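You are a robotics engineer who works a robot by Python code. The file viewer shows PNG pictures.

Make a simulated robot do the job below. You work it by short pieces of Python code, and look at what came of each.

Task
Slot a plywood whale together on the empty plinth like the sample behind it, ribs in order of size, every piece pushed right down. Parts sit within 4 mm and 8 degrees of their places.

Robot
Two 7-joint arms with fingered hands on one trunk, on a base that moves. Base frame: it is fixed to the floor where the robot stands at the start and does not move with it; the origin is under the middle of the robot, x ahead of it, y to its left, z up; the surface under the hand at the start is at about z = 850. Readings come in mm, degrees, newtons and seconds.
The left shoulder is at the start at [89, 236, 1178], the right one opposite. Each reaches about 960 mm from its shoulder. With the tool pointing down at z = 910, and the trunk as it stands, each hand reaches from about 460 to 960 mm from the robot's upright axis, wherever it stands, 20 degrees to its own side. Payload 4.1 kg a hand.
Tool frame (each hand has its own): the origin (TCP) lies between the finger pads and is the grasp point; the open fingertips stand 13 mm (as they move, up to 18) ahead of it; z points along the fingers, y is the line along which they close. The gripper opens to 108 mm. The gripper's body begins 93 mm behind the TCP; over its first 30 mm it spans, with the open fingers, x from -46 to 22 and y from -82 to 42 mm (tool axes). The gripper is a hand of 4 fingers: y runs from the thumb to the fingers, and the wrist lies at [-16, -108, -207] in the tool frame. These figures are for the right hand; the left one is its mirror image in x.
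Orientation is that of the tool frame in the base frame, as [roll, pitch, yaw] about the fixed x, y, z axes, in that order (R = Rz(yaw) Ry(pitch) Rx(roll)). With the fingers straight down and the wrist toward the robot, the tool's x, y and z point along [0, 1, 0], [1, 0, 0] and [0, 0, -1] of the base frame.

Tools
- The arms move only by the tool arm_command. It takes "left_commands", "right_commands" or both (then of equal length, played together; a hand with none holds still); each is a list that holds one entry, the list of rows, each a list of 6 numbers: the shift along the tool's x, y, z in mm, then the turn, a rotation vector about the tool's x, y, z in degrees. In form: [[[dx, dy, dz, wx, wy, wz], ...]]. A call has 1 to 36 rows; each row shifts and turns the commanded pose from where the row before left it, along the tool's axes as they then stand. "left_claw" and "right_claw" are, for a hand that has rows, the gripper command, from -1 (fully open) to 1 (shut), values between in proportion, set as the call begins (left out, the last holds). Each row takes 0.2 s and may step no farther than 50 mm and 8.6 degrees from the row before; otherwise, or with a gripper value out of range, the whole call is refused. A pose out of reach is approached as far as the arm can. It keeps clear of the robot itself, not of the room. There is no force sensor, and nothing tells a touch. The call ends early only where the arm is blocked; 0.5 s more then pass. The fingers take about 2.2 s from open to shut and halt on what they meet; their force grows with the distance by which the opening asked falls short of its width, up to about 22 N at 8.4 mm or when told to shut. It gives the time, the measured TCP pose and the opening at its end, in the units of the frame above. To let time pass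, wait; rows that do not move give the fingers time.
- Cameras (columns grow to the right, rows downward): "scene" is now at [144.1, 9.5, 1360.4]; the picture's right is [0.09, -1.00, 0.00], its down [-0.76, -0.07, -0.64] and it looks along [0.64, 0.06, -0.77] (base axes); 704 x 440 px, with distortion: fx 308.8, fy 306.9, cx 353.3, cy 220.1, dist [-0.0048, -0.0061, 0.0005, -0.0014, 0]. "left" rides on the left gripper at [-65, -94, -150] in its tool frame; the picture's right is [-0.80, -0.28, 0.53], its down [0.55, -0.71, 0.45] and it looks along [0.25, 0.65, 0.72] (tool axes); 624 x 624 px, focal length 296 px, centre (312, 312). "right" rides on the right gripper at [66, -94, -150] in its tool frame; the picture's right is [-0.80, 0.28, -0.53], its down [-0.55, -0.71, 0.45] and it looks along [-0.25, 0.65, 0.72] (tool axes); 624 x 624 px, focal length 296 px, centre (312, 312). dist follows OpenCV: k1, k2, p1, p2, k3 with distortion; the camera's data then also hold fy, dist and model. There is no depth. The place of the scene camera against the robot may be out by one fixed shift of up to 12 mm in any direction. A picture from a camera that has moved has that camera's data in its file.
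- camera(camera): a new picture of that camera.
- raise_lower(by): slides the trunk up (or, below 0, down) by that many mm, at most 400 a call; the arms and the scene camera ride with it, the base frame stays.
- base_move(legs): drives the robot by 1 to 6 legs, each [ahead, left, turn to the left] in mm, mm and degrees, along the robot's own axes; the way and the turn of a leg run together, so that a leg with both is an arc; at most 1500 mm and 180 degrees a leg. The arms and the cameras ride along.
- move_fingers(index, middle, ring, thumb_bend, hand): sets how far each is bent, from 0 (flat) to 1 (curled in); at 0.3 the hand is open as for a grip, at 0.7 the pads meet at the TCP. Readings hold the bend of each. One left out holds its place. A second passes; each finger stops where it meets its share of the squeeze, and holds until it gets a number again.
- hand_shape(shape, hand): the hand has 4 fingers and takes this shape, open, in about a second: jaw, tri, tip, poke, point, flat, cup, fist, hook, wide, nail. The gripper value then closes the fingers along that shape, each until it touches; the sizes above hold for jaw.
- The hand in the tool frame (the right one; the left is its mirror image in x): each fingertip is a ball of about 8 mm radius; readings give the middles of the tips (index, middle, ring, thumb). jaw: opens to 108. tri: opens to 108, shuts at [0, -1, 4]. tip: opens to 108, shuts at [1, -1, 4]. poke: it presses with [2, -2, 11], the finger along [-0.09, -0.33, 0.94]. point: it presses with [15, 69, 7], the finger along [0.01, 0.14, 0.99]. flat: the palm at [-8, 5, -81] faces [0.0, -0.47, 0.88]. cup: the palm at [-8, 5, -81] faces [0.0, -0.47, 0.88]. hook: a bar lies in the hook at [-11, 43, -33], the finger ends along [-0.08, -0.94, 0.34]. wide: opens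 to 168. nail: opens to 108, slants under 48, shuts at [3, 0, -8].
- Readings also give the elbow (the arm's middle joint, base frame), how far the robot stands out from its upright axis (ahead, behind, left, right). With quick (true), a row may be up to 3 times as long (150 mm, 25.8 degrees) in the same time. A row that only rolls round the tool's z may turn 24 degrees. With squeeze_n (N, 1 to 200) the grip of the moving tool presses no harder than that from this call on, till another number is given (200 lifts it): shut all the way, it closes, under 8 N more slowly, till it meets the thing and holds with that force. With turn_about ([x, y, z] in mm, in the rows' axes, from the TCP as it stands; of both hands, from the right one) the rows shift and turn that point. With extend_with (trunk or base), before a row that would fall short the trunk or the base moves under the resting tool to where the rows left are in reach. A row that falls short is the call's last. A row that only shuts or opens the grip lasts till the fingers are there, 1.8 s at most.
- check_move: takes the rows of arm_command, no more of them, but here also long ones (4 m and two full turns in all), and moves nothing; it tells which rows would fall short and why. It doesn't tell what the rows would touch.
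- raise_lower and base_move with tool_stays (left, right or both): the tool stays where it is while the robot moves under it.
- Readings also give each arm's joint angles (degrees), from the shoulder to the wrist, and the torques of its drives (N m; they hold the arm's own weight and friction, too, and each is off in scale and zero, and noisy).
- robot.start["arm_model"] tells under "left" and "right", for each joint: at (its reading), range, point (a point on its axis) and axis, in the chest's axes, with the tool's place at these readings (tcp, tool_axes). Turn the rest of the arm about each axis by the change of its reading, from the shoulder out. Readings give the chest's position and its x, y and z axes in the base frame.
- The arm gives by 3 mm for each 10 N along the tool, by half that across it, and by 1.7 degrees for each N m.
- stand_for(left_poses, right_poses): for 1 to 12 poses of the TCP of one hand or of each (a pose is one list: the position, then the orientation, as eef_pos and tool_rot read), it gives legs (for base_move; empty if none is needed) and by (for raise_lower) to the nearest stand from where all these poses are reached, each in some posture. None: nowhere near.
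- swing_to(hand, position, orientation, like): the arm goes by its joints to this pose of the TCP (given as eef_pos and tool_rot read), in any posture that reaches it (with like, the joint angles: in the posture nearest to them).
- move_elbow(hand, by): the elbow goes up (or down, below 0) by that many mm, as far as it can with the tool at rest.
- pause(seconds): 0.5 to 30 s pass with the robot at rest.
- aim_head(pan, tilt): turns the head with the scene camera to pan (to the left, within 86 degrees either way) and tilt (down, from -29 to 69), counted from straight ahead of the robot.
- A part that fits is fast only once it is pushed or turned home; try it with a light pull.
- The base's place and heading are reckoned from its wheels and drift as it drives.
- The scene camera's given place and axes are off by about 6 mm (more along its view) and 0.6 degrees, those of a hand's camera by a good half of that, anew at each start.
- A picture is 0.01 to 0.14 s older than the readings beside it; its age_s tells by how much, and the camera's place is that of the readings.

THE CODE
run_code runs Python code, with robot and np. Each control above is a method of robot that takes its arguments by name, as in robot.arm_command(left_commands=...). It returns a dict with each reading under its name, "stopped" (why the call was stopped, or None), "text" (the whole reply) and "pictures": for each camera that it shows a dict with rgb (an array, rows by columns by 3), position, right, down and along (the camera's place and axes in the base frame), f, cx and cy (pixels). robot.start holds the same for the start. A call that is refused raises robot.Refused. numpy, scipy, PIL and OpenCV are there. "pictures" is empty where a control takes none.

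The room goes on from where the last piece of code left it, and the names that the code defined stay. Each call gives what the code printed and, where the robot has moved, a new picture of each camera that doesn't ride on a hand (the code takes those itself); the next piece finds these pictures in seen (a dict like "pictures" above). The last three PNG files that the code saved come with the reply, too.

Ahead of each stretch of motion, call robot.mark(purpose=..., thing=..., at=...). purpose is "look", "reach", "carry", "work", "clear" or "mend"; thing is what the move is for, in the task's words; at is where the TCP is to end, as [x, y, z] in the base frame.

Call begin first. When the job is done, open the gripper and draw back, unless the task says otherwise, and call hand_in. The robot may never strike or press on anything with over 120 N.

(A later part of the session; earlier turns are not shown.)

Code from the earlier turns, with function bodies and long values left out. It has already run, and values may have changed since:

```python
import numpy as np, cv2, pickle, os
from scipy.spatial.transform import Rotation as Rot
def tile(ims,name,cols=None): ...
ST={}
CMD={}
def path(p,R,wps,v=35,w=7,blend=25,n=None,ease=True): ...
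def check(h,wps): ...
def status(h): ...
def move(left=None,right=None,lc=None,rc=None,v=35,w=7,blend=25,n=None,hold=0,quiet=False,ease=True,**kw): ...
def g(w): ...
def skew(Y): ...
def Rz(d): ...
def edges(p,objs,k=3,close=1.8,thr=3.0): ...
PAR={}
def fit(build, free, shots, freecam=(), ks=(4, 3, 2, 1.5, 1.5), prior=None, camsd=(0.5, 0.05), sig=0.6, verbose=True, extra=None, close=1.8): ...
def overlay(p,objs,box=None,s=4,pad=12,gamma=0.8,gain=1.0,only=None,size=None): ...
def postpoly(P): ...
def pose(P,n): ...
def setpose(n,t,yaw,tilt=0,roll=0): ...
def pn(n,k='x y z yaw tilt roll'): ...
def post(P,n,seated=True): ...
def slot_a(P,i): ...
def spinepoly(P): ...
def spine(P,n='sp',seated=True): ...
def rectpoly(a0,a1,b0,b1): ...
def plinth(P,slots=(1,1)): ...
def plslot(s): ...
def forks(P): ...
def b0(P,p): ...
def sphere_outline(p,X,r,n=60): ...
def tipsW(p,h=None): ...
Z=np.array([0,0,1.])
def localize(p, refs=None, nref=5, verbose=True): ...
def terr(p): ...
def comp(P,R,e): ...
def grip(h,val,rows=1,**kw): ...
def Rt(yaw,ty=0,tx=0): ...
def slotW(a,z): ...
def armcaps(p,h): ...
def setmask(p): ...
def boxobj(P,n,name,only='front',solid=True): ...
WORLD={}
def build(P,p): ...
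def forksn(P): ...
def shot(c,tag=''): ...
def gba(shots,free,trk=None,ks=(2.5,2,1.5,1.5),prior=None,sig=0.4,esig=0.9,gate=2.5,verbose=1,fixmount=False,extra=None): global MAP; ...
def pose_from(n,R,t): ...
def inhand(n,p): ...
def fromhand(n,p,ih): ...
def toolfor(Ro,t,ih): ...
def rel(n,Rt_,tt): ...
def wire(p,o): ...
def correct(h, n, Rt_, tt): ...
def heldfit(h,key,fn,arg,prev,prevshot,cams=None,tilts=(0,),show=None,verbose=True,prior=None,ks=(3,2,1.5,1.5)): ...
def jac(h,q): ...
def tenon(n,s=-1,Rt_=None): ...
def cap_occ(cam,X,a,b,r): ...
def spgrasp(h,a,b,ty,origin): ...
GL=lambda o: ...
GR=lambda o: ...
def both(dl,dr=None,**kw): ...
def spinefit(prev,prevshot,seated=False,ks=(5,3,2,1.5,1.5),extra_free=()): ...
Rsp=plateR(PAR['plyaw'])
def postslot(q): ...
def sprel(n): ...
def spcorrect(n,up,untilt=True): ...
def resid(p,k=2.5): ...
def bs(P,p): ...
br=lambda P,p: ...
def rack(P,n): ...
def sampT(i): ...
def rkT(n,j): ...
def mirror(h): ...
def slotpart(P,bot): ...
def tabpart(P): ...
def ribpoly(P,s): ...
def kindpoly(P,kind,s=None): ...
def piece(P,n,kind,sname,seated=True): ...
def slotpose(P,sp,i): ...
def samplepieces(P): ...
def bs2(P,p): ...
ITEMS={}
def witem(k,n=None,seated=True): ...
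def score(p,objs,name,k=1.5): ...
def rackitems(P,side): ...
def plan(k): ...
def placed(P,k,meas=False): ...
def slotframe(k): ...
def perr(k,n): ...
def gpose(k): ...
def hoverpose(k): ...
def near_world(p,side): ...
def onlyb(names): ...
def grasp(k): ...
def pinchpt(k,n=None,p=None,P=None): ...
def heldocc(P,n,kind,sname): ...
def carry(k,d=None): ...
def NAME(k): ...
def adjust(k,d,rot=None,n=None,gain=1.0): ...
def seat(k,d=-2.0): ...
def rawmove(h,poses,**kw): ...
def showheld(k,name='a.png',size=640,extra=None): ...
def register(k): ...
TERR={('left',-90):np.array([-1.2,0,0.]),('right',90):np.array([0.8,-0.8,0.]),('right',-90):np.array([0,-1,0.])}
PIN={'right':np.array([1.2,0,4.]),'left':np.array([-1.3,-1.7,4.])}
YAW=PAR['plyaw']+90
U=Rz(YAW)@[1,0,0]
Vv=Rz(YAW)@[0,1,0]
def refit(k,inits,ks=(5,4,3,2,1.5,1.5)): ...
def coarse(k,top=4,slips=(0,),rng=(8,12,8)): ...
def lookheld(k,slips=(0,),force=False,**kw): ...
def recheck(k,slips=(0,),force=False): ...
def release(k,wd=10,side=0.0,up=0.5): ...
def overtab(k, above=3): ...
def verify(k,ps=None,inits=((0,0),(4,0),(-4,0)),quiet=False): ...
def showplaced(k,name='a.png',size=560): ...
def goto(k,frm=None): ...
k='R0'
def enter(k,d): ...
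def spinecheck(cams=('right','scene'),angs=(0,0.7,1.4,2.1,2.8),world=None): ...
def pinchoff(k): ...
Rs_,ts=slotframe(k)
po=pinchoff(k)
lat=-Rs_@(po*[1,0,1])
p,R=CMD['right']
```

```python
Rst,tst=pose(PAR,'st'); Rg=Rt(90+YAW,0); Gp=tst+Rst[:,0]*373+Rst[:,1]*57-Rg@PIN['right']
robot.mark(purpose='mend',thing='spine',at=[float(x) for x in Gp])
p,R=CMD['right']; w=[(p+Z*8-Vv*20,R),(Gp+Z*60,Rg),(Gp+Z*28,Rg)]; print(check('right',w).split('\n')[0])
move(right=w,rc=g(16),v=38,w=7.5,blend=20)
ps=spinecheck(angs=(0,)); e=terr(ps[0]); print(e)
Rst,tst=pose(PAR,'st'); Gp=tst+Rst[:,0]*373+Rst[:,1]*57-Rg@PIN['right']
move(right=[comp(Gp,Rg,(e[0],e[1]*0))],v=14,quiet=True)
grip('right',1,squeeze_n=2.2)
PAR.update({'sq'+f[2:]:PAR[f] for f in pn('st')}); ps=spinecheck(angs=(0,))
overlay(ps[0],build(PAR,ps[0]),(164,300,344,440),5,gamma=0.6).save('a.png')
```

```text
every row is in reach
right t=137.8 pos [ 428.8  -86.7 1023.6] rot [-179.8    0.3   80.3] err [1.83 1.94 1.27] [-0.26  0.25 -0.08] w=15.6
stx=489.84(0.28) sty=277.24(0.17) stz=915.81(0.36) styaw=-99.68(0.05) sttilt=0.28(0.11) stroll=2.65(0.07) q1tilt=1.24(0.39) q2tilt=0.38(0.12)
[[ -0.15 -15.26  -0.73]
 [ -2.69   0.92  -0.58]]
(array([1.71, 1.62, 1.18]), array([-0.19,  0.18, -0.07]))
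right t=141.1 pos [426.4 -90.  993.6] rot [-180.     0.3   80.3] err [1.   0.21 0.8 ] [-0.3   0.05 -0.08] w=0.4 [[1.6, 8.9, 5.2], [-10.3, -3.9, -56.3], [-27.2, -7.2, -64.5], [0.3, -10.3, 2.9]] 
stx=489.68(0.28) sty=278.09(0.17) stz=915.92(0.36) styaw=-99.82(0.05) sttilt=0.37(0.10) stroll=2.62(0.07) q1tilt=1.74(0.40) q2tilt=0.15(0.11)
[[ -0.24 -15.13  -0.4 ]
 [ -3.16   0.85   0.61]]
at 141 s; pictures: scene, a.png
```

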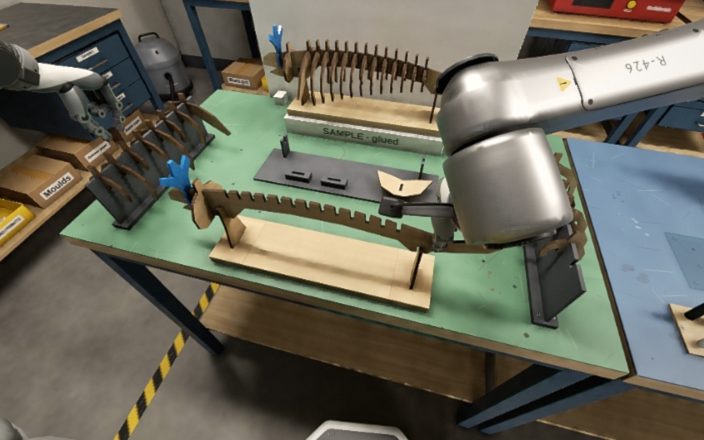

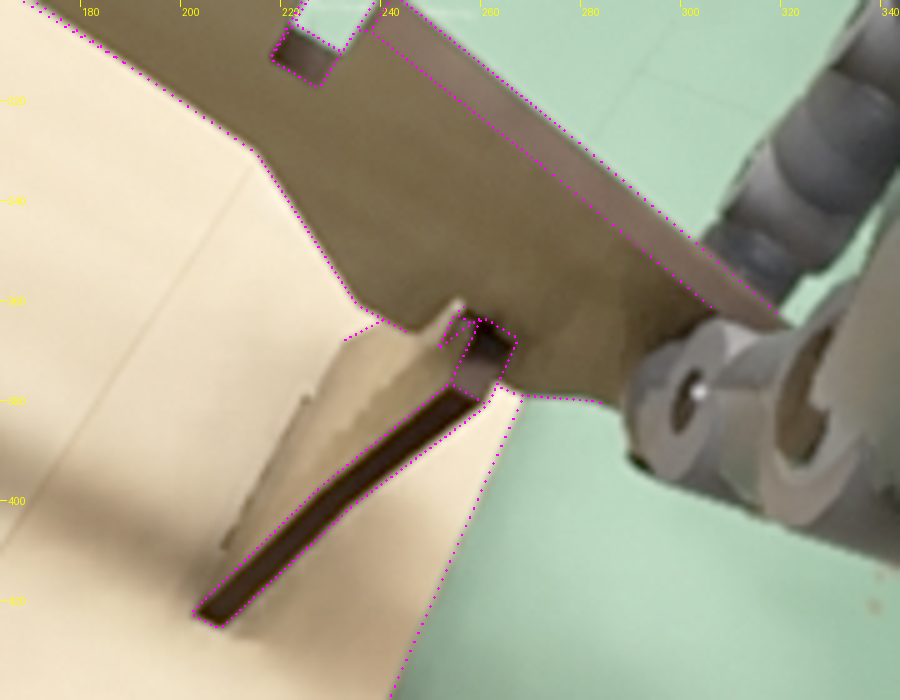

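```python
p,R=CMD['right']; lat=-Vv*3.0+U*0.5
rawmove('right',[(p+Z*2,R),(p+Z*2.2+lat*0.5,R),(p+Z*2.2+lat,R)])
PAR.update({'sq'+f[2:]:PAR[f] for f in pn('st')}); ps=spinecheck(angs=(0,0.3,-0.5,-1.5,-2.6)); d=sprel('st')
if abs(d[1,0])<1.2 and abs(d[1,2])<1.2:
    p,R=CMD['right']; lat=Rsp@np.array([-d[1,0],0,-d[1,2]])*0.7; D=d[1,1]+14.5+3.5
    rawmove('right',[(p+lat-Z*z,R) for z in(1,3,6,D*0.5,D*0.75,D)])
    ps=spinecheck(angs=(0,-1,-2,-2.7,-3.1))
overlay(ps[0],build(PAR,ps[0]),(164,300,344,440),4,gamma=0.6).save('a.png')
```

```text
stx=489.11(0.27) sty=276.02(0.17) stz=915.90(0.35) styaw=-99.85(0.05) sttilt=0.03(0.10) stroll=2.76(0.07) q1tilt=0.33(0.39) q2tilt=0.93(0.11)
[[ -0.19 -15.19  -0.33]
 [ -2.24   1.7    0.83]]
at 142 s; pictures: scene, a.png
```

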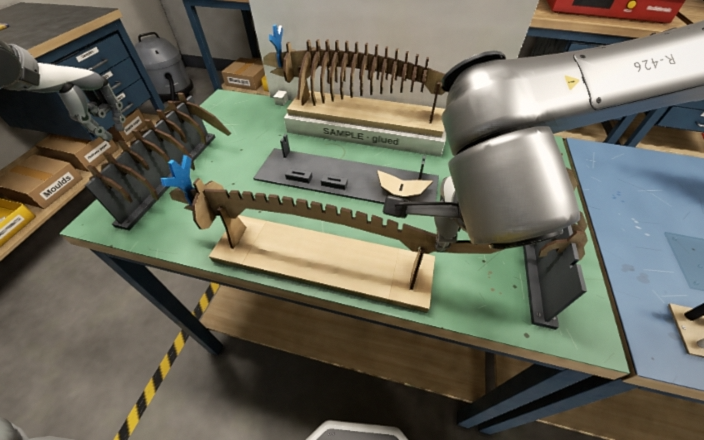

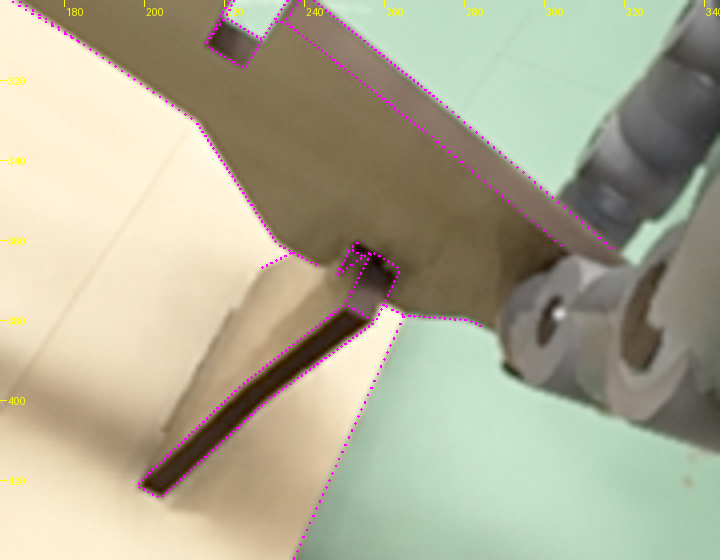

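```python
p,R=CMD['right']; lat=-Vv*0.9+U*1.2
rawmove('right',[(p+Z*1+U*1.2,R),(p+Z*1+lat,R)])
PAR.update({'sq'+f[2:]:PAR[f] for f in pn('st')}); ps=spinecheck(angs=(0,0.3,-0.5,-1.5,-2.6)); d=sprel('st')
if abs(d[1,0])<1.3 and abs(d[1,2])<1.2:
    p,R=CMD['right']; lat=Rsp@np.array([-d[1,0],0,-d[1,2]])*0.7; D=d[1,1]+14.5+3.5
    rawmove('right',[(p+lat-Z*z,R) for z in(1,3,6,D*0.5,D*0.75,D)])
    ps=spinecheck(angs=(0,-1,-2,-2.7,-3.1))
overlay(ps[0],build(PAR,ps[0]),(164,300,344,440),4,gamma=0.6).save('a.png')
```

```text
stx=489.12(0.28) sty=276.03(0.17) stz=915.83(0.35) styaw=-99.65(0.05) sttilt=-0.03(0.11) stroll=2.83(0.07) q1tilt=0.31(0.38) q2tilt=0.80(0.15)
[[ -0.25 -15.26  -0.35]
 [ -2.11   2.03  -0.44]]
at 143 s; pictures: scene, a.png
```

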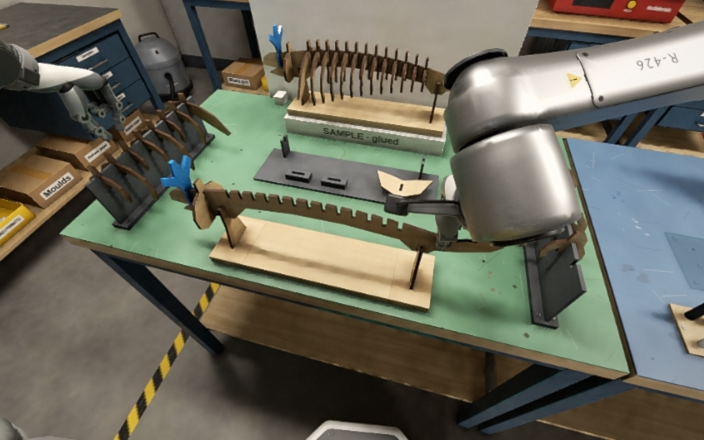

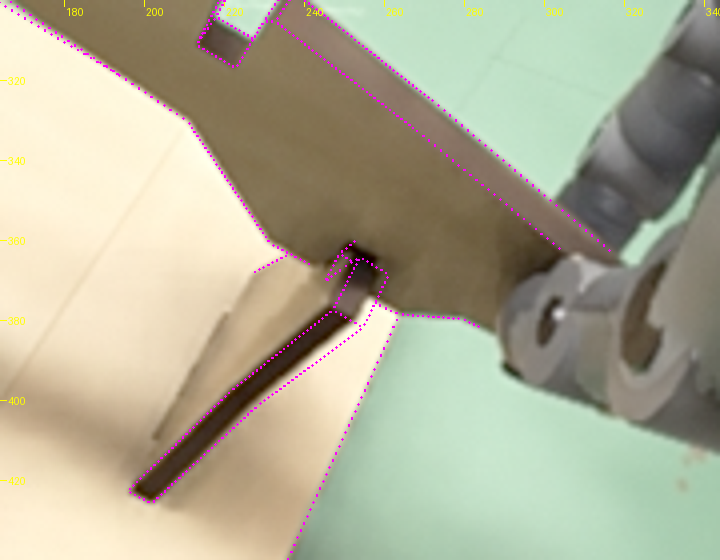

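```python
PAR['q2tilt']=-0.2; fit(onlyb(['q2']),pn('q2','x y tilt'),ps,ks=(2,1.5,1.5),prior={'q2x':(PAR['q2x'],0.4),'q2y':(PAR['q2y'],0.4)}); d=sprel('st'); print(d)
if abs(d[1,0])<1.3 and abs(d[1,2])<1.2:
    p,R=CMD['right']; lat=Rsp@np.array([-d[1,0],0,-d[1,2]])*0.6; D=d[1,1]+14.5+4.5
    rawmove('right',[(p+lat-Z*z,R) for z in(1,3,6,D*0.5,D*0.75,D)])
    ps=spinecheck(angs=(0,-1,-2,-2.7,-3.1))
overlay(ps[0],build(PAR,ps[0]),(164,300,344,440),4,gamma=0.6).save('a.png')
```

```text
q2x=430.65(0.15) q2y=-68.52(0.14) q2tilt=-0.23(0.10)
  n,med {169: (113, 0.36), 170: (52, 0.27)}
[[ -0.25 -15.26  -0.35]
 [ -0.98   2.02  -0.17]]
stx=489.52(0.28) sty=277.53(0.16) stz=915.77(0.36) styaw=-99.75(0.05) sttilt=0.38(0.10) stroll=0.02(0.07) q1tilt=0.20(0.39) q2tilt=-0.47(0.11)
[[ -0.79 -15.25  -0.32]
 [ -0.59 -15.15   0.51]]
at 144 s; pictures: scene, a.png
```

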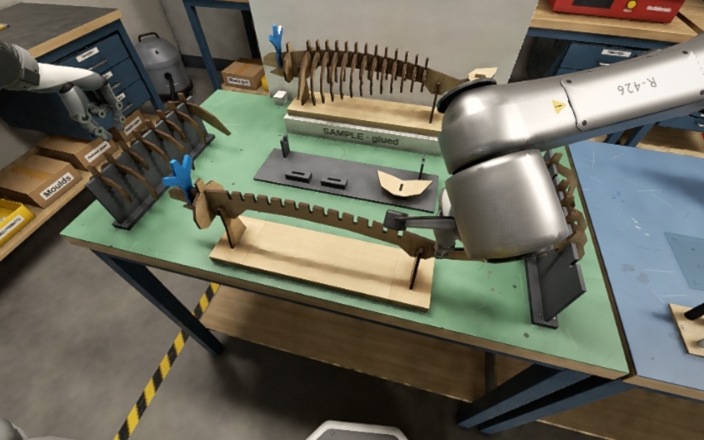

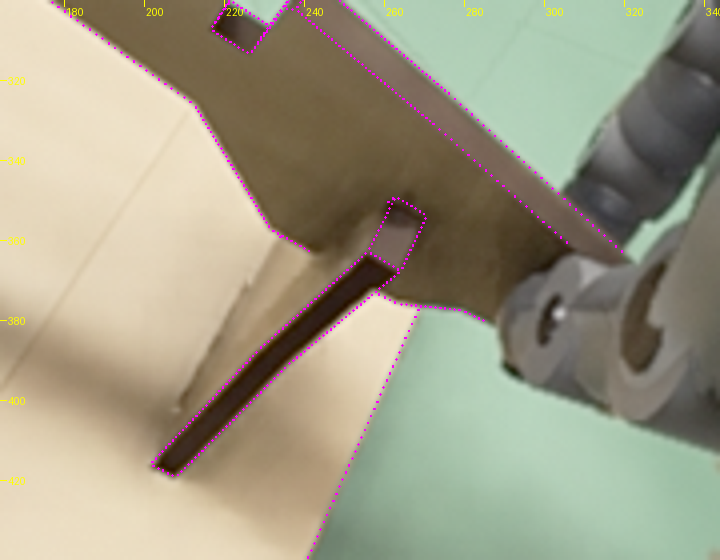

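```python
import inspect
for k,it in ITEMS.items(): print(k,{a:(np.round(b,1) if isinstance(b,(float,np.ndarray)) else b) for a,b in it.items() if a in('h','i','s','kind','depth','bot','gb','turn','ty','t','done')})
print({f:round(PAR[f],2) for f in pn('st')+pn('sq')+pn('q1')+pn('q2')})
print(WORLD.keys()); print(CMD); print(TERR,PIN)
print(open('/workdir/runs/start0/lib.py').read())
```

```text
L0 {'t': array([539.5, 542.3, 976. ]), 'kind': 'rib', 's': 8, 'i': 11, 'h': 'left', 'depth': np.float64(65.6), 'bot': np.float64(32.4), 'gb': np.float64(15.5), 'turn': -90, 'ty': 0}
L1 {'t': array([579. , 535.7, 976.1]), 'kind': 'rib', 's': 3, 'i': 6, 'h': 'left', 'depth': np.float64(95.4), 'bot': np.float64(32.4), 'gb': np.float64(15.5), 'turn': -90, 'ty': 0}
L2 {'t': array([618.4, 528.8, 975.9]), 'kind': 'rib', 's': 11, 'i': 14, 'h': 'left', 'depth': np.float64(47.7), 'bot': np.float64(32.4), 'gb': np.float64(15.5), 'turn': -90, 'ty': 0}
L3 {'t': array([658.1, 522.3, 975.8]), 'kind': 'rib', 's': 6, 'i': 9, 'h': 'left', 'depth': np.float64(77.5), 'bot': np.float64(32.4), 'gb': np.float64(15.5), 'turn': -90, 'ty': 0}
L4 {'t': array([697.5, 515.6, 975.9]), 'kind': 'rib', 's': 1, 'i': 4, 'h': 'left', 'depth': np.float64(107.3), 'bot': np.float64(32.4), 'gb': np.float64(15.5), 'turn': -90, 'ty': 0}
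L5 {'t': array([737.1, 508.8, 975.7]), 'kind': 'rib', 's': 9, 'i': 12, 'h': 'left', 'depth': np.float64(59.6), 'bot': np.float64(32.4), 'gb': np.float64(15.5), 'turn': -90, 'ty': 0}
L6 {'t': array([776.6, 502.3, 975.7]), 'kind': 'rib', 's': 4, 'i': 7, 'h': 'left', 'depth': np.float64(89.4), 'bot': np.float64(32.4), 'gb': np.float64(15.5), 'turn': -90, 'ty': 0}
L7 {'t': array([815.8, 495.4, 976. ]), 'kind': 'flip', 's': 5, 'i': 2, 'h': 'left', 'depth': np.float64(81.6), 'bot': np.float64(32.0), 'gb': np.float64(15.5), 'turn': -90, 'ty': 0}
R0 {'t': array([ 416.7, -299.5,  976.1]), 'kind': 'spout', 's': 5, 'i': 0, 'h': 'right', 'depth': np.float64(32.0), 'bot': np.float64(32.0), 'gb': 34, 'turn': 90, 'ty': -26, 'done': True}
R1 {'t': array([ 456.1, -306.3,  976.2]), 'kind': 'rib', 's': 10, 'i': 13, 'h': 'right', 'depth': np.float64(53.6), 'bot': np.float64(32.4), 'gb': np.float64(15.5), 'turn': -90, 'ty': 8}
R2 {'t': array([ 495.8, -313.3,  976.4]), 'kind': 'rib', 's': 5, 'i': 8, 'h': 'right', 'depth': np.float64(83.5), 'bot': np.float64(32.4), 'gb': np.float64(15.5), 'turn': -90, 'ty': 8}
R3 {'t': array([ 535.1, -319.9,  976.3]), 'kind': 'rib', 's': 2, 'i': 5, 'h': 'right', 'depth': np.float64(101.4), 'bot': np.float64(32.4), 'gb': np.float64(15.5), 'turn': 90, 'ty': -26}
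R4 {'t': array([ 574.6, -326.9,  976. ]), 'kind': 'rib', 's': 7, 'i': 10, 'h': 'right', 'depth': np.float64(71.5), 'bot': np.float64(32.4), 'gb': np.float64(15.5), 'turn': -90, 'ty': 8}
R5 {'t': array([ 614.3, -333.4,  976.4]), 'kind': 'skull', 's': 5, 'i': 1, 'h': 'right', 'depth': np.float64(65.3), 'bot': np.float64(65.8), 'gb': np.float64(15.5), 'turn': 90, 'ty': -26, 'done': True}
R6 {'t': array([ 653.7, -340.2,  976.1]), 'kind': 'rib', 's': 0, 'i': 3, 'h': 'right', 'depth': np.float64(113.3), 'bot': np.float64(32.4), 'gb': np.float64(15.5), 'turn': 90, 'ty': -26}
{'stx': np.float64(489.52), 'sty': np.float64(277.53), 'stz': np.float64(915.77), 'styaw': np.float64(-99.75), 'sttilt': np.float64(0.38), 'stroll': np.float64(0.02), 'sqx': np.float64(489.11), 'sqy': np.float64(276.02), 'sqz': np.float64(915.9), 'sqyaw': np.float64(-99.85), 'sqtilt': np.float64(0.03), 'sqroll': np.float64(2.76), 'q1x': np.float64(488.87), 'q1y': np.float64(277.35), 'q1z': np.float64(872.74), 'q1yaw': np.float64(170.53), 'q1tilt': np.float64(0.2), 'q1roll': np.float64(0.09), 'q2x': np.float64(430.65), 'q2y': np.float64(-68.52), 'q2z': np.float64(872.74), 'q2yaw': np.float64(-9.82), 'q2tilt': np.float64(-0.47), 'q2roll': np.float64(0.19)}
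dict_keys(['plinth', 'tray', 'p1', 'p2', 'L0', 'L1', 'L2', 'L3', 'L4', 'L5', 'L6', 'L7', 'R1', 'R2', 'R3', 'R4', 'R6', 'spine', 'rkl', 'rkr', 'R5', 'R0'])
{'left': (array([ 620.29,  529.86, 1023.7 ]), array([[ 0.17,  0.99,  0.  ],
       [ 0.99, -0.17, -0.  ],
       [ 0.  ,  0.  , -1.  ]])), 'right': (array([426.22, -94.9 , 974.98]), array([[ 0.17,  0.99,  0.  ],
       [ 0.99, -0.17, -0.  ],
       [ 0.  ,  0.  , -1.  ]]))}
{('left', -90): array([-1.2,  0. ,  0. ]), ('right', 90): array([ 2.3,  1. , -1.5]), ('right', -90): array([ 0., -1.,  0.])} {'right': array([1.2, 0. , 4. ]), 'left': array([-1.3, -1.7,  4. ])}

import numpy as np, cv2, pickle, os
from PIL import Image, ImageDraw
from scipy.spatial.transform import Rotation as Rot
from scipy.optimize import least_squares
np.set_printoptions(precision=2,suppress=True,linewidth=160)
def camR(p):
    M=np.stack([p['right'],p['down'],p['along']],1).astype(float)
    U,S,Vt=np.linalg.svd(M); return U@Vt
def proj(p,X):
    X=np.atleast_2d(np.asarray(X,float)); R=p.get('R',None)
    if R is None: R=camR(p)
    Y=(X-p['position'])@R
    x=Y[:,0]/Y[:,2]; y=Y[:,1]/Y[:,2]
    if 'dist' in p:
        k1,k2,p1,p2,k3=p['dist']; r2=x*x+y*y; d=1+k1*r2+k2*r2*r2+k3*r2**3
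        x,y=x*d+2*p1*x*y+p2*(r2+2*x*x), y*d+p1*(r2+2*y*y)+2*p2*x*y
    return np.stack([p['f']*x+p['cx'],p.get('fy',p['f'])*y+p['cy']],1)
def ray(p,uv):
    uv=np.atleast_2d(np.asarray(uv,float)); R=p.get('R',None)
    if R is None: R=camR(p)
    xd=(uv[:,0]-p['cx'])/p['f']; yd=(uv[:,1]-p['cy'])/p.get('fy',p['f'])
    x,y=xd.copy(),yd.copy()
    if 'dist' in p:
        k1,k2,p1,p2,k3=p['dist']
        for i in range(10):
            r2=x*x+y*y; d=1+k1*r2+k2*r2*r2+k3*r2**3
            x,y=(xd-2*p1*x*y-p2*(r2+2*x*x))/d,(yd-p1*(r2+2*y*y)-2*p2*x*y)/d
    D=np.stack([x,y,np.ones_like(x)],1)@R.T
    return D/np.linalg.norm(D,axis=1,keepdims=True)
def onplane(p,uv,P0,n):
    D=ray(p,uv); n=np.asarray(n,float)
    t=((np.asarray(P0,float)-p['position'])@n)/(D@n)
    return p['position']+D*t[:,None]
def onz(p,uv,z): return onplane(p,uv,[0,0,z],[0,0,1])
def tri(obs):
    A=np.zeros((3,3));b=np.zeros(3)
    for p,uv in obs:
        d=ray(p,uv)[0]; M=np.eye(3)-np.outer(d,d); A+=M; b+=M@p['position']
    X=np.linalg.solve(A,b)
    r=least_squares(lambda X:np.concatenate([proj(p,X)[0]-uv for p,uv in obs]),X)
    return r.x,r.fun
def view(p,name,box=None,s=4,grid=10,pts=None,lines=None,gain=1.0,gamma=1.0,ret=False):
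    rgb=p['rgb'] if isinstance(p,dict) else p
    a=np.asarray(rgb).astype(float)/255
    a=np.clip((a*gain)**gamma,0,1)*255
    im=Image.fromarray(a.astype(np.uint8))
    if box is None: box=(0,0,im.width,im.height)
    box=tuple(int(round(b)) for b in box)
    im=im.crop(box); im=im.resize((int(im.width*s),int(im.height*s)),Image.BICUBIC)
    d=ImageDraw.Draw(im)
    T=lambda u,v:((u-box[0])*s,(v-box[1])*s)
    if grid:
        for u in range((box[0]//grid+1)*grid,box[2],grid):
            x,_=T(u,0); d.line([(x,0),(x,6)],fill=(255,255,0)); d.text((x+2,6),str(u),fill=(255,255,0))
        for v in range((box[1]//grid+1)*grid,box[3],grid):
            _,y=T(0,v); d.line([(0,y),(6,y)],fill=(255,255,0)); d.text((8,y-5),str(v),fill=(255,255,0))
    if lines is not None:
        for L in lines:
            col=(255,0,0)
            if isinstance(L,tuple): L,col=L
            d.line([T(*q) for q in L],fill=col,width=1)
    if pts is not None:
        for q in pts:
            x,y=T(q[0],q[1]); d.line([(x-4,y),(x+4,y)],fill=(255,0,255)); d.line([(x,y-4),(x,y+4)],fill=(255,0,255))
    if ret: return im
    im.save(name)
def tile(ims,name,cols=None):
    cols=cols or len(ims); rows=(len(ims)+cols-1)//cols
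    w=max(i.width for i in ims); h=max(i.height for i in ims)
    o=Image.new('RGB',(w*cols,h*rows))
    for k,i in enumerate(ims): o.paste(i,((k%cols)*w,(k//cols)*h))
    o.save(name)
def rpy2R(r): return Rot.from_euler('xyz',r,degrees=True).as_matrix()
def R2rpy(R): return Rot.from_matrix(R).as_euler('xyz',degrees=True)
at 144 s; pictures: none, as the robot has not moved
```

```python
PAR.update({'sq'+f[2:]:PAR[f] for f in pn('st')})
p,R=CMD['right']
robot.mark(purpose='clear',thing='spine',at=[float(x) for x in p+Z*60])
rawmove('right',[(p+Z*1.5,R),(p+Z*2.5,R),(p+Z*3,R)],right_claw=g(15))
print(status('right'),ST['right_fingertips'])
p,R=CMD['right']
move(right=[(p+Z*45,R)],v=22,quiet=True)
ps=spinecheck(angs=(-0.7,0,0.7))
w=goto('R1'); print(check('right',w)[:300])
tile([overlay(p,build(PAR,p),only=['st'],size=800,gamma=0.6) for p in ps],'a.png')
```

```text
right t=145.3 pos [424.5 -96.7 978.3] rot [-179.9    0.3   80.2] err [-1.72 -1.8   0.32] [-0.28  0.15 -0.18] w=12.1 [[0.3, 14.2, 5.1], [-9.3, -4.6, -55.4], [-27.2, -7.5, -62.8], [-0.2, -16.5, 3.2]]
stx=489.66(0.33) sty=276.83(0.22) stz=915.79(0.42) styaw=-99.79(0.06) sttilt=0.28(0.12) stroll=0.05(0.10) q1tilt=-0.35(0.38) q2tilt=-0.15(0.13)
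[[ -0.92 -15.23  -0.62]
 [ -0.39 -14.95   0.42]]
every row is in reach
right fingertips at the last pose, as now bent (base frame): [[470.0, -311.0, 1020.0], [448.0, -325.0, 1073.0], [441.0, -342.0, 1080.0], [440.0, -306.0, 1021.0]]
at 147 s; pictures: scene, a.png
```

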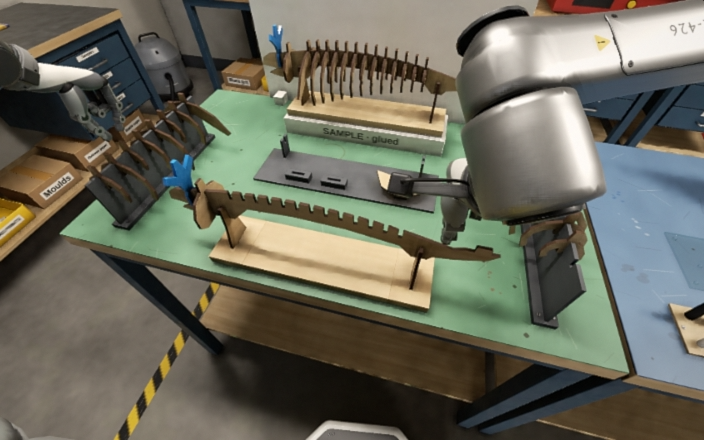

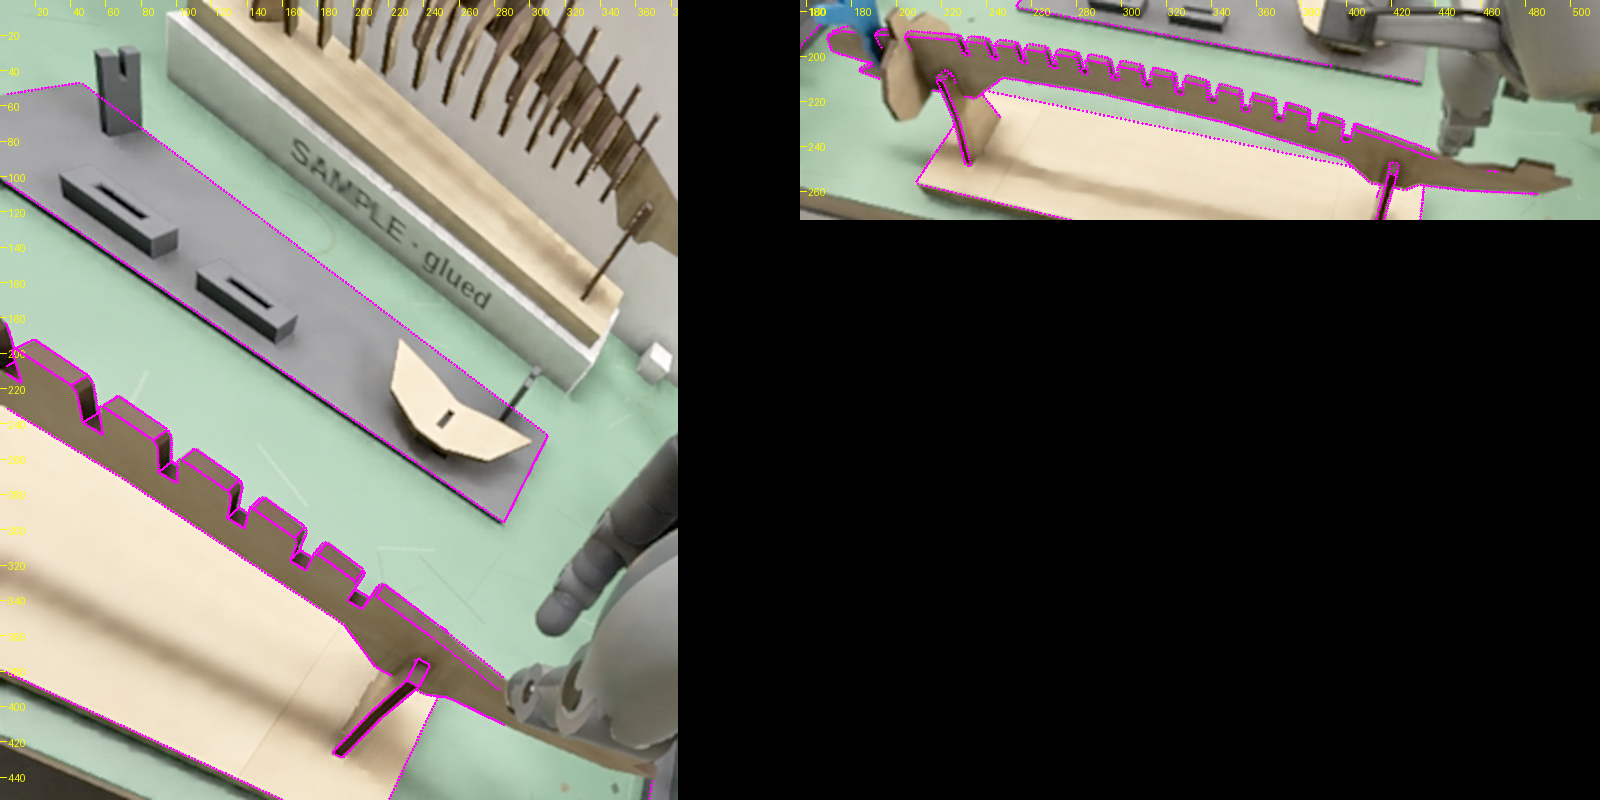

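```python
PAR.update({'sq'+f[2:]:PAR[f] for f in pn('st')})
w=goto('R1'); move(right=w,rc=g(15),v=38,w=7.5,blend=22,quiet=True)
k='L2'
robot.mark(purpose='reach',thing=NAME(k),at=[float(x) for x in gpose(k)[0]])
q=grasp(k)
overlay(q,build(PAR,q),only=[ITEMS[k]['n']],size=700,gamma=0.6).save('a.png')
```

```text
hover L2 terr [-0.08  1.79 -0.52] moved [0.06 0.08 0.04] (131, 0.21)
gripped: pinch in piece [ 0.52 15.57 -0.73] tilt/roll 1.3 0.4 [-0.9, 9.1, 5.7] [-1.2, -10.2, 3.8] (121, 0.12)
at 151 s; pictures: scene, a.png
```

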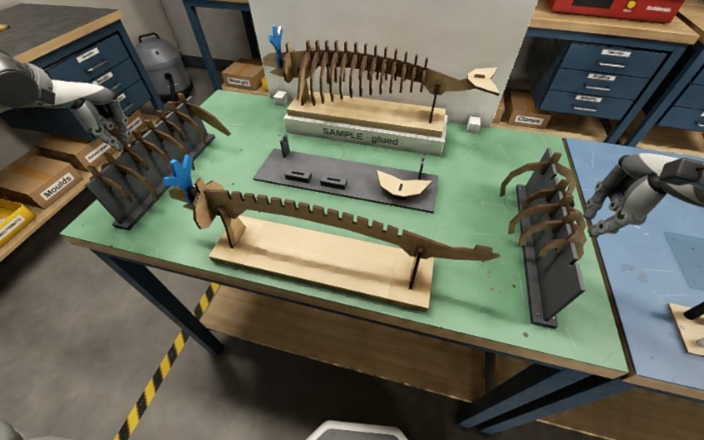

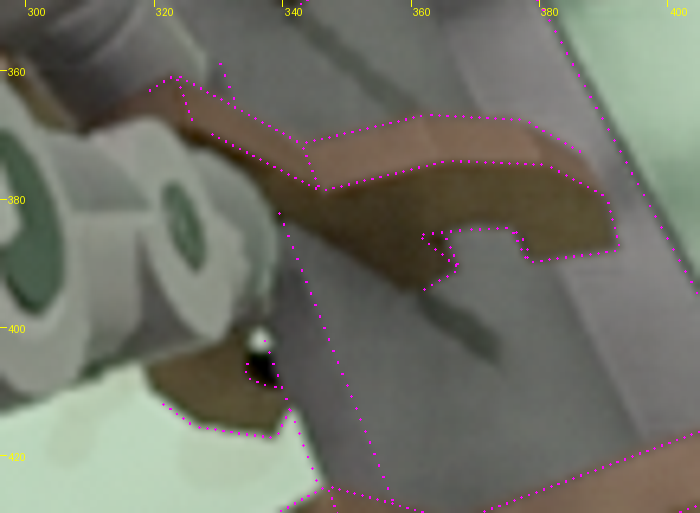

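```python
src='''
from scipy.spatial import cKDTree
def dense(o,step=3):
    V=o['V']; m=len(V)//2; out=[]
    for ring in (V[:m],V[m:]):
        for a,b in zip(ring,np.roll(ring,-1,0)):
            n=max(int(np.linalg.norm(b-a)/step),1); out.append(a+(b-a)*(np.arange(n)/n)[:,None])
    return np.concatenate(out)
def obstacles(skip=()):
    objs=build(PAR,{'world':dict(WORLD)})+samplepieces(PAR)
    objs=[o for o in objs if o['name'] not in skip]; D=[dense(o) for o in objs]
    return cKDTree(np.concatenate(D)),np.concatenate([[o['name']]*len(d) for o,d in zip(objs,D)])
def carryw(k,d=45):
    it=ITEMS[k]; h=it['h']; Rs_,ts=slotframe(k)
    R0_=Rt(90+YAW+it['turn'],it['ty']); P_=ts+Z*(d+pinchpt(k)[1])+Rs_[:,0]*pinchpt(k)[0]-R0_@PIN[h]-TERR[h,it['turn']]
    p,R=CMD[h]; dg=it['depth']+it['gb']
    z1=976+24+dg+12; z2=max(1016+24+dg+6,P_[2]+25)
    w=[(np.r_[p[:2],z1+10],R)]
    if h=='left':
        Rm=Rot.from_rotvec(Z*it['turn']*0.55,degrees=True).as_matrix()@R
        m=np.r_[p[:2]*0.5+P_[:2]*0.5,max(z2,z1+10)+4]; m[:2]+=U[:2]*it.get('bow',25); w+=[(m,Rm)]
    w+=[(np.r_[P_[:2],z2+8],R0_),(P_,R0_)]
    return w
def clearance(k,w,v=36,ww=7.5,blend=22):
    it=ITEMS[k]; h=it['h']; ih=inhand(it['n'],it['p']); o=piece(PAR,it['n'],it['kind'],k+'s'); R,t=pose(PAR,it['n']); L=(dense(o)-t)@R; L=L@ih[0].T+ih[1]
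    T,names=obstacles(); ps=path(*CMD[h],w,v,ww,blend); out=[]; te=terr(it['p'])[0]
    for q,Q in ps:
        d,i=T.query(q+te+L@Q.T); j=d.argmin(); out.append('%s:%.0f'%(names[i[j]],d[j]))
    return ' '.join(out)
def carry(k,d=45):
    it=ITEMS[k]; w=carryw(k,d)
    robot.mark(purpose='carry',thing=NAME(k),at=[float(x) for x in w[-1][0]-Z*d])
    move(**{it['h']:w},v=36,w=7.5,blend=22,quiet=True)
'''
open('/workdir/runs/start0/lib12.py','w').write(src); exec(compile(src,'/workdir/runs/start0/lib12.py','exec'))
w=carryw('L2'); print([a.round() for a,b in w]); print(clearance('L2',w)); print(check('left',w)[:100])
```

```text
[array([ 620.,  528., 1085.]), array([ 554.,  243., 1113.]), array([ 439.,  -35., 1117.]), array([ 439.,  -35., 1064.])]
kl:2 kl:18 L1:39 L1:40 L1:56 L1:84 R0:57 R0:29 R0:21 R0:43 sq:57 sq:51 sq:43 sq:37 sq:34 sq:33 sq:35 sq:39 sq:45 sq:46 sq:23 sq:12
every row is in reach
left fingertips at the last pose, as now bent (base frame): [[435.0, -43.0, 10
at 151 s; pictures: scene
```

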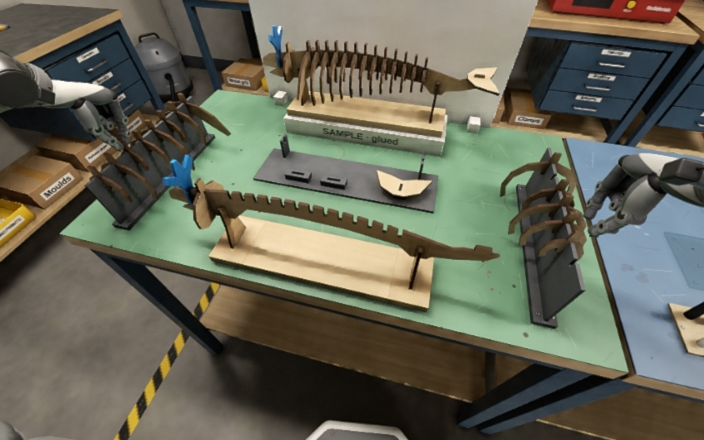

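```python
k='L2'; ITEMS[k]['bow']=45; print(clearance(k,carryw(k)))
carry(k,45); e,w=lookheld(k); showheld(k)
```

```text
kl:2 kl:18 L1:39 L3:40 L3:56 L3:85 R0:60 R0:38 R0:35 R0:54 sq:72 sq:65 sq:55 sq:46 sq:39 sq:35 sq:35 sq:38 sq:44 sq:46 sq:24 sq:12
L2 t=157 err [ 1.6  44.34  1.33] rot [ 2.5 -0.4  0.3] | pinch [ 0.3 16.3 -1.5] turned [ 1.2 -0.7 -0. ] [[114, 158], [43, 48]] terr [-0.5 -1.2 -0. ] sqtilt 0.4
at 157 s; pictures: scene, a.png
```

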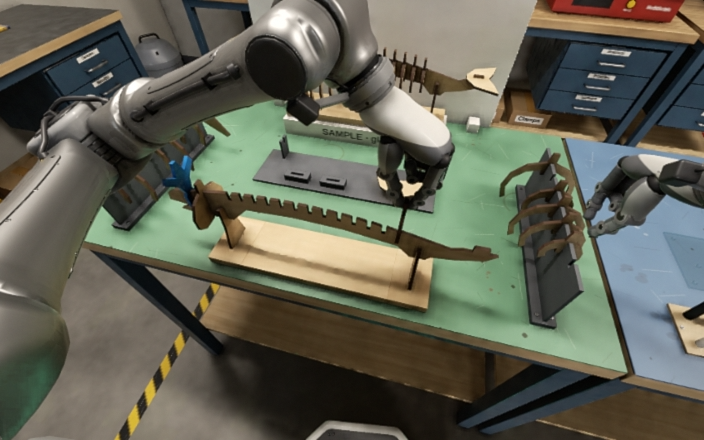

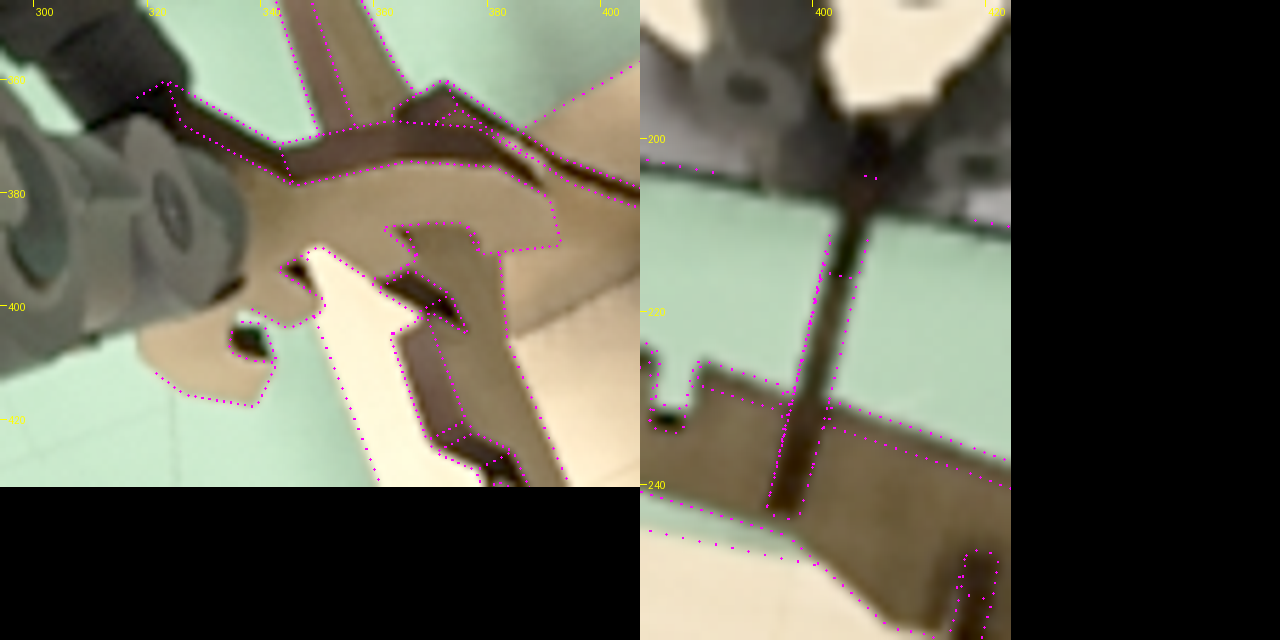

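```python
adjust(k,35.5); e,w=lookheld(k)
```

```text
L2 t=158 err [-1.72 36.47 -1.04] rot [ 0.4 -0.6 -0.1] | pinch [ 0.2 15.8 -1.4] turned [ 0.3 -0.3 -0.2] [[110, 161], [37, 47]] terr [-1.8 -0.3  0.5] sqtilt 0.2
at 158 s; pictures: scene
```

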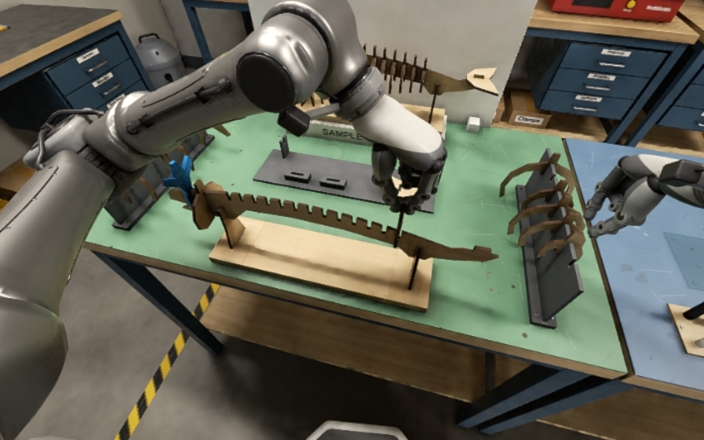

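```python
enter(k,20); e,w=lookheld(k); showheld(k)
```

```text
L2 t=160 err [-0.66 20.13 -0.42] rot [ 0.2 -0.5  0.1] | pinch [ 0.4 15.8 -1.2] turned [-0.2  0.1  0.1] [[106, 155], [28, 42]] terr [-2.3  0.3  0.5] sqtilt 0.2
at 159 s; pictures: scene, a.png
```

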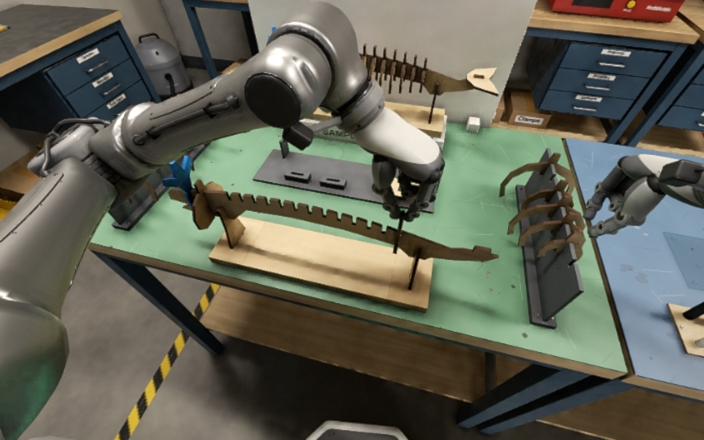

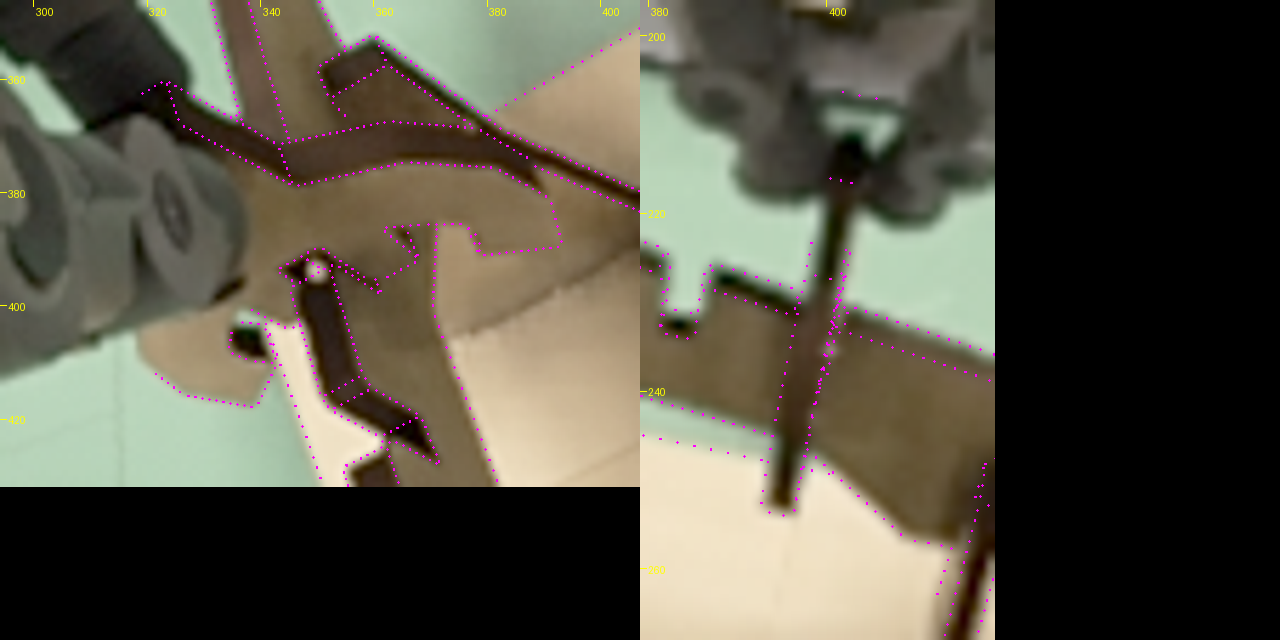

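```python
seat(k,-2.0); e,w=lookheld(k,seated=True,slips=(0,2,4)); showheld(k)
```

```text
L2 t=161 err [ 0.02 -0.29 -0.39] rot [-0.1 -0.7 -0.1] | pinch [ 0.4 15.4 -1.3] turned [-0.3 -0.1 -0.4] [[91, 132], [22, 33]] terr [-1.6  0.5  1.8] sqtilt 0.1
at 161 s; pictures: scene, a.png
```

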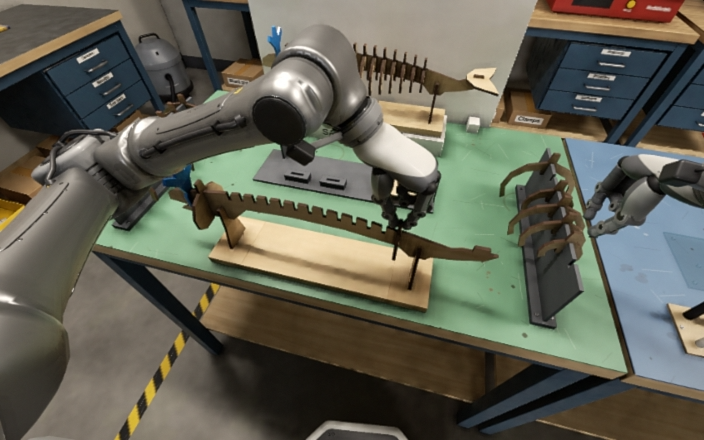

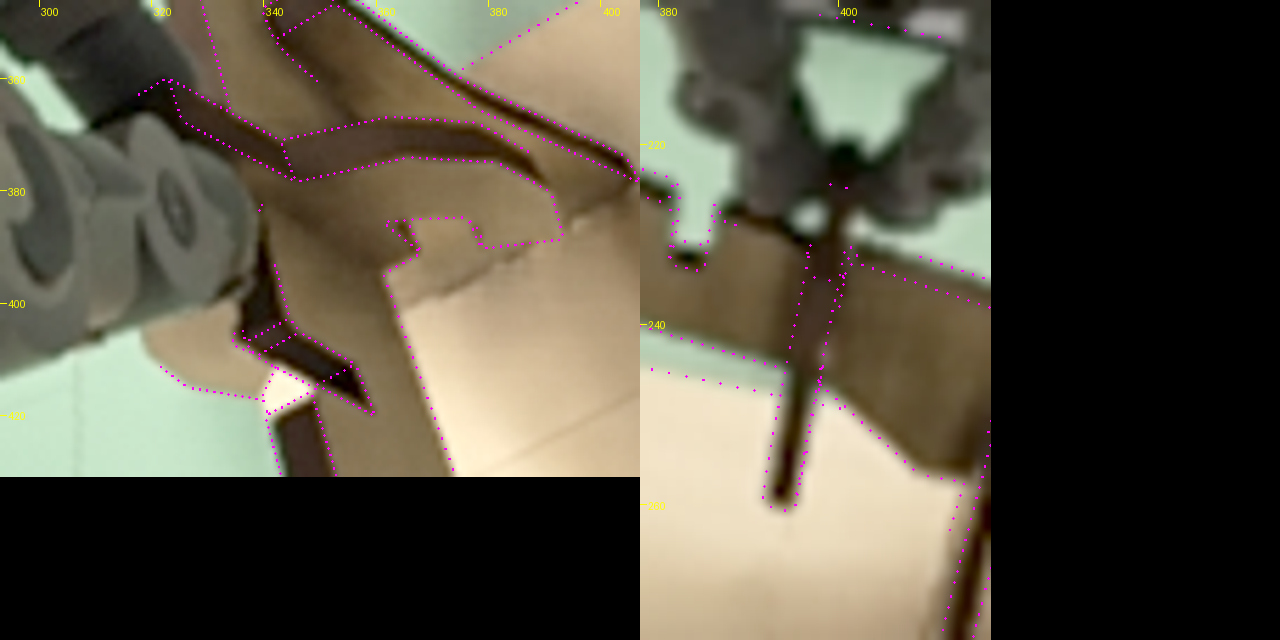

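```python
release(k,14); register(k); print(ST['left_fingertips'])
def gotow(k):
    it=ITEMS[k]; h=it['h']; p,R=CMD[h]; a,b=hoverpose(k)
    if h=='left':
        zs=max(1075,p[2]+45); m=np.r_[p[:2]*0.45+a[:2]*0.55,1100]; m[:2]+=U[:2]*15
        Rm=R@Rot.from_rotvec(Rot.from_matrix(R.T@b).as_rotvec()*0.55).as_matrix()
        return [(np.r_[p[:2],zs],R),(m,Rm),(np.r_[a[:2],a[2]+40],b),(a,b)]
    zs=max(1070,p[2]+48)
    return [(np.r_[p[:2],zs],R),(np.r_[a[:2],a[2]+35],b),(a,b)]
def goto(k):
    it=ITEMS[k]; w=gotow(k); h=it['h']
    robot.mark(purpose='reach',thing=NAME(k),at=[float(x) for x in gpose(k)[0]])
    move(**{h:w,h[0]+'c':g(15)},v=38,w=7.5,blend=18,quiet=True)
T,names=obstacles()
print([ '%s:%.0f'%(names[T.query(q)[1]],T.query(q)[0]) for q,Q in path(*CMD['left'],gotow('L5'),38,7.5,18)])
goto('L5')
k='R1'; robot.mark(purpose='reach',thing=NAME(k),at=[float(x) for x in gpose(k)[0]])
q=grasp(k); w=carryw(k); print(clearance(k,w)); print(check('right',w)[:60])
overlay(q,build(PAR,q),only=[ITEMS[k]['n']],size=600,gamma=0.6).save('a.png')
```

```text
[[-0.9, 15.3, 4.0], [9.3, -2.8, -51.7], [26.9, -8.0, -59.8], [-0.4, -15.2, 3.4]]
['L2:14', 'L2:47', 'L2:63', 'sq:75', 'sq:80', 'sq:87', 'sq:97', 'sq:108', 'sq:120', 'sq:134', 'R0:125', 'R0:120', 'R0:122', 'R0:132', 'R0:149', 'L4:136', 'L4:108', 'L5:83', 'L5:67', 'L5:43', 'L5:25']
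hover R1 terr [-0.31 -3.38  2.91] moved [ 0.23 -0.37  0.19] (103, 0.18)
gripped: pinch in piece [ 1.22 13.82  0.63] tilt/roll 1.3 -0.5 [0.7, 10.8, 5.3] [1.2, -10.7, 4.3] (112, 0.17)
kr:2 kr:18 kr:40 R2:48 kr:50 kr:61 sq:65 sq:60 sq:44 sq:42 sq:45 sq:58 L2:49 L2:35 L2:34 L2:35 L2:23 sq:14
every row is in reach
right fingertips at the last pose, as
at 171 s; pictures: scene, a.png
```

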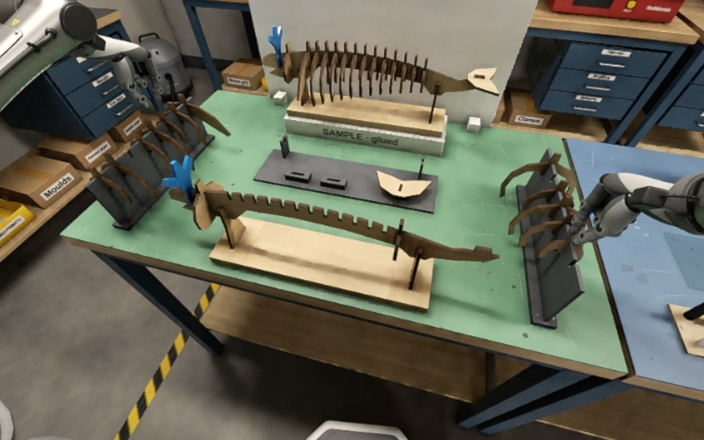

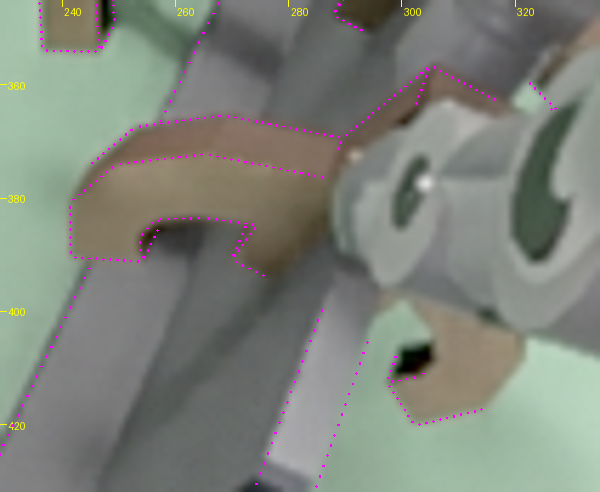

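```python
carry(k,45); e,w=lookheld(k); showheld(k)
```

```text
R1 t=175 err [-1.19 45.08 -3.86] rot [3.2 0.5 0. ] | pinch [ 1.5 14.1  0.3] turned [2.3 0.7 0.6] [[91, 134], [47, 64]] terr [-0.9  1.   0.5] sqtilt 0.0
at 175 s; pictures: scene, a.png
```

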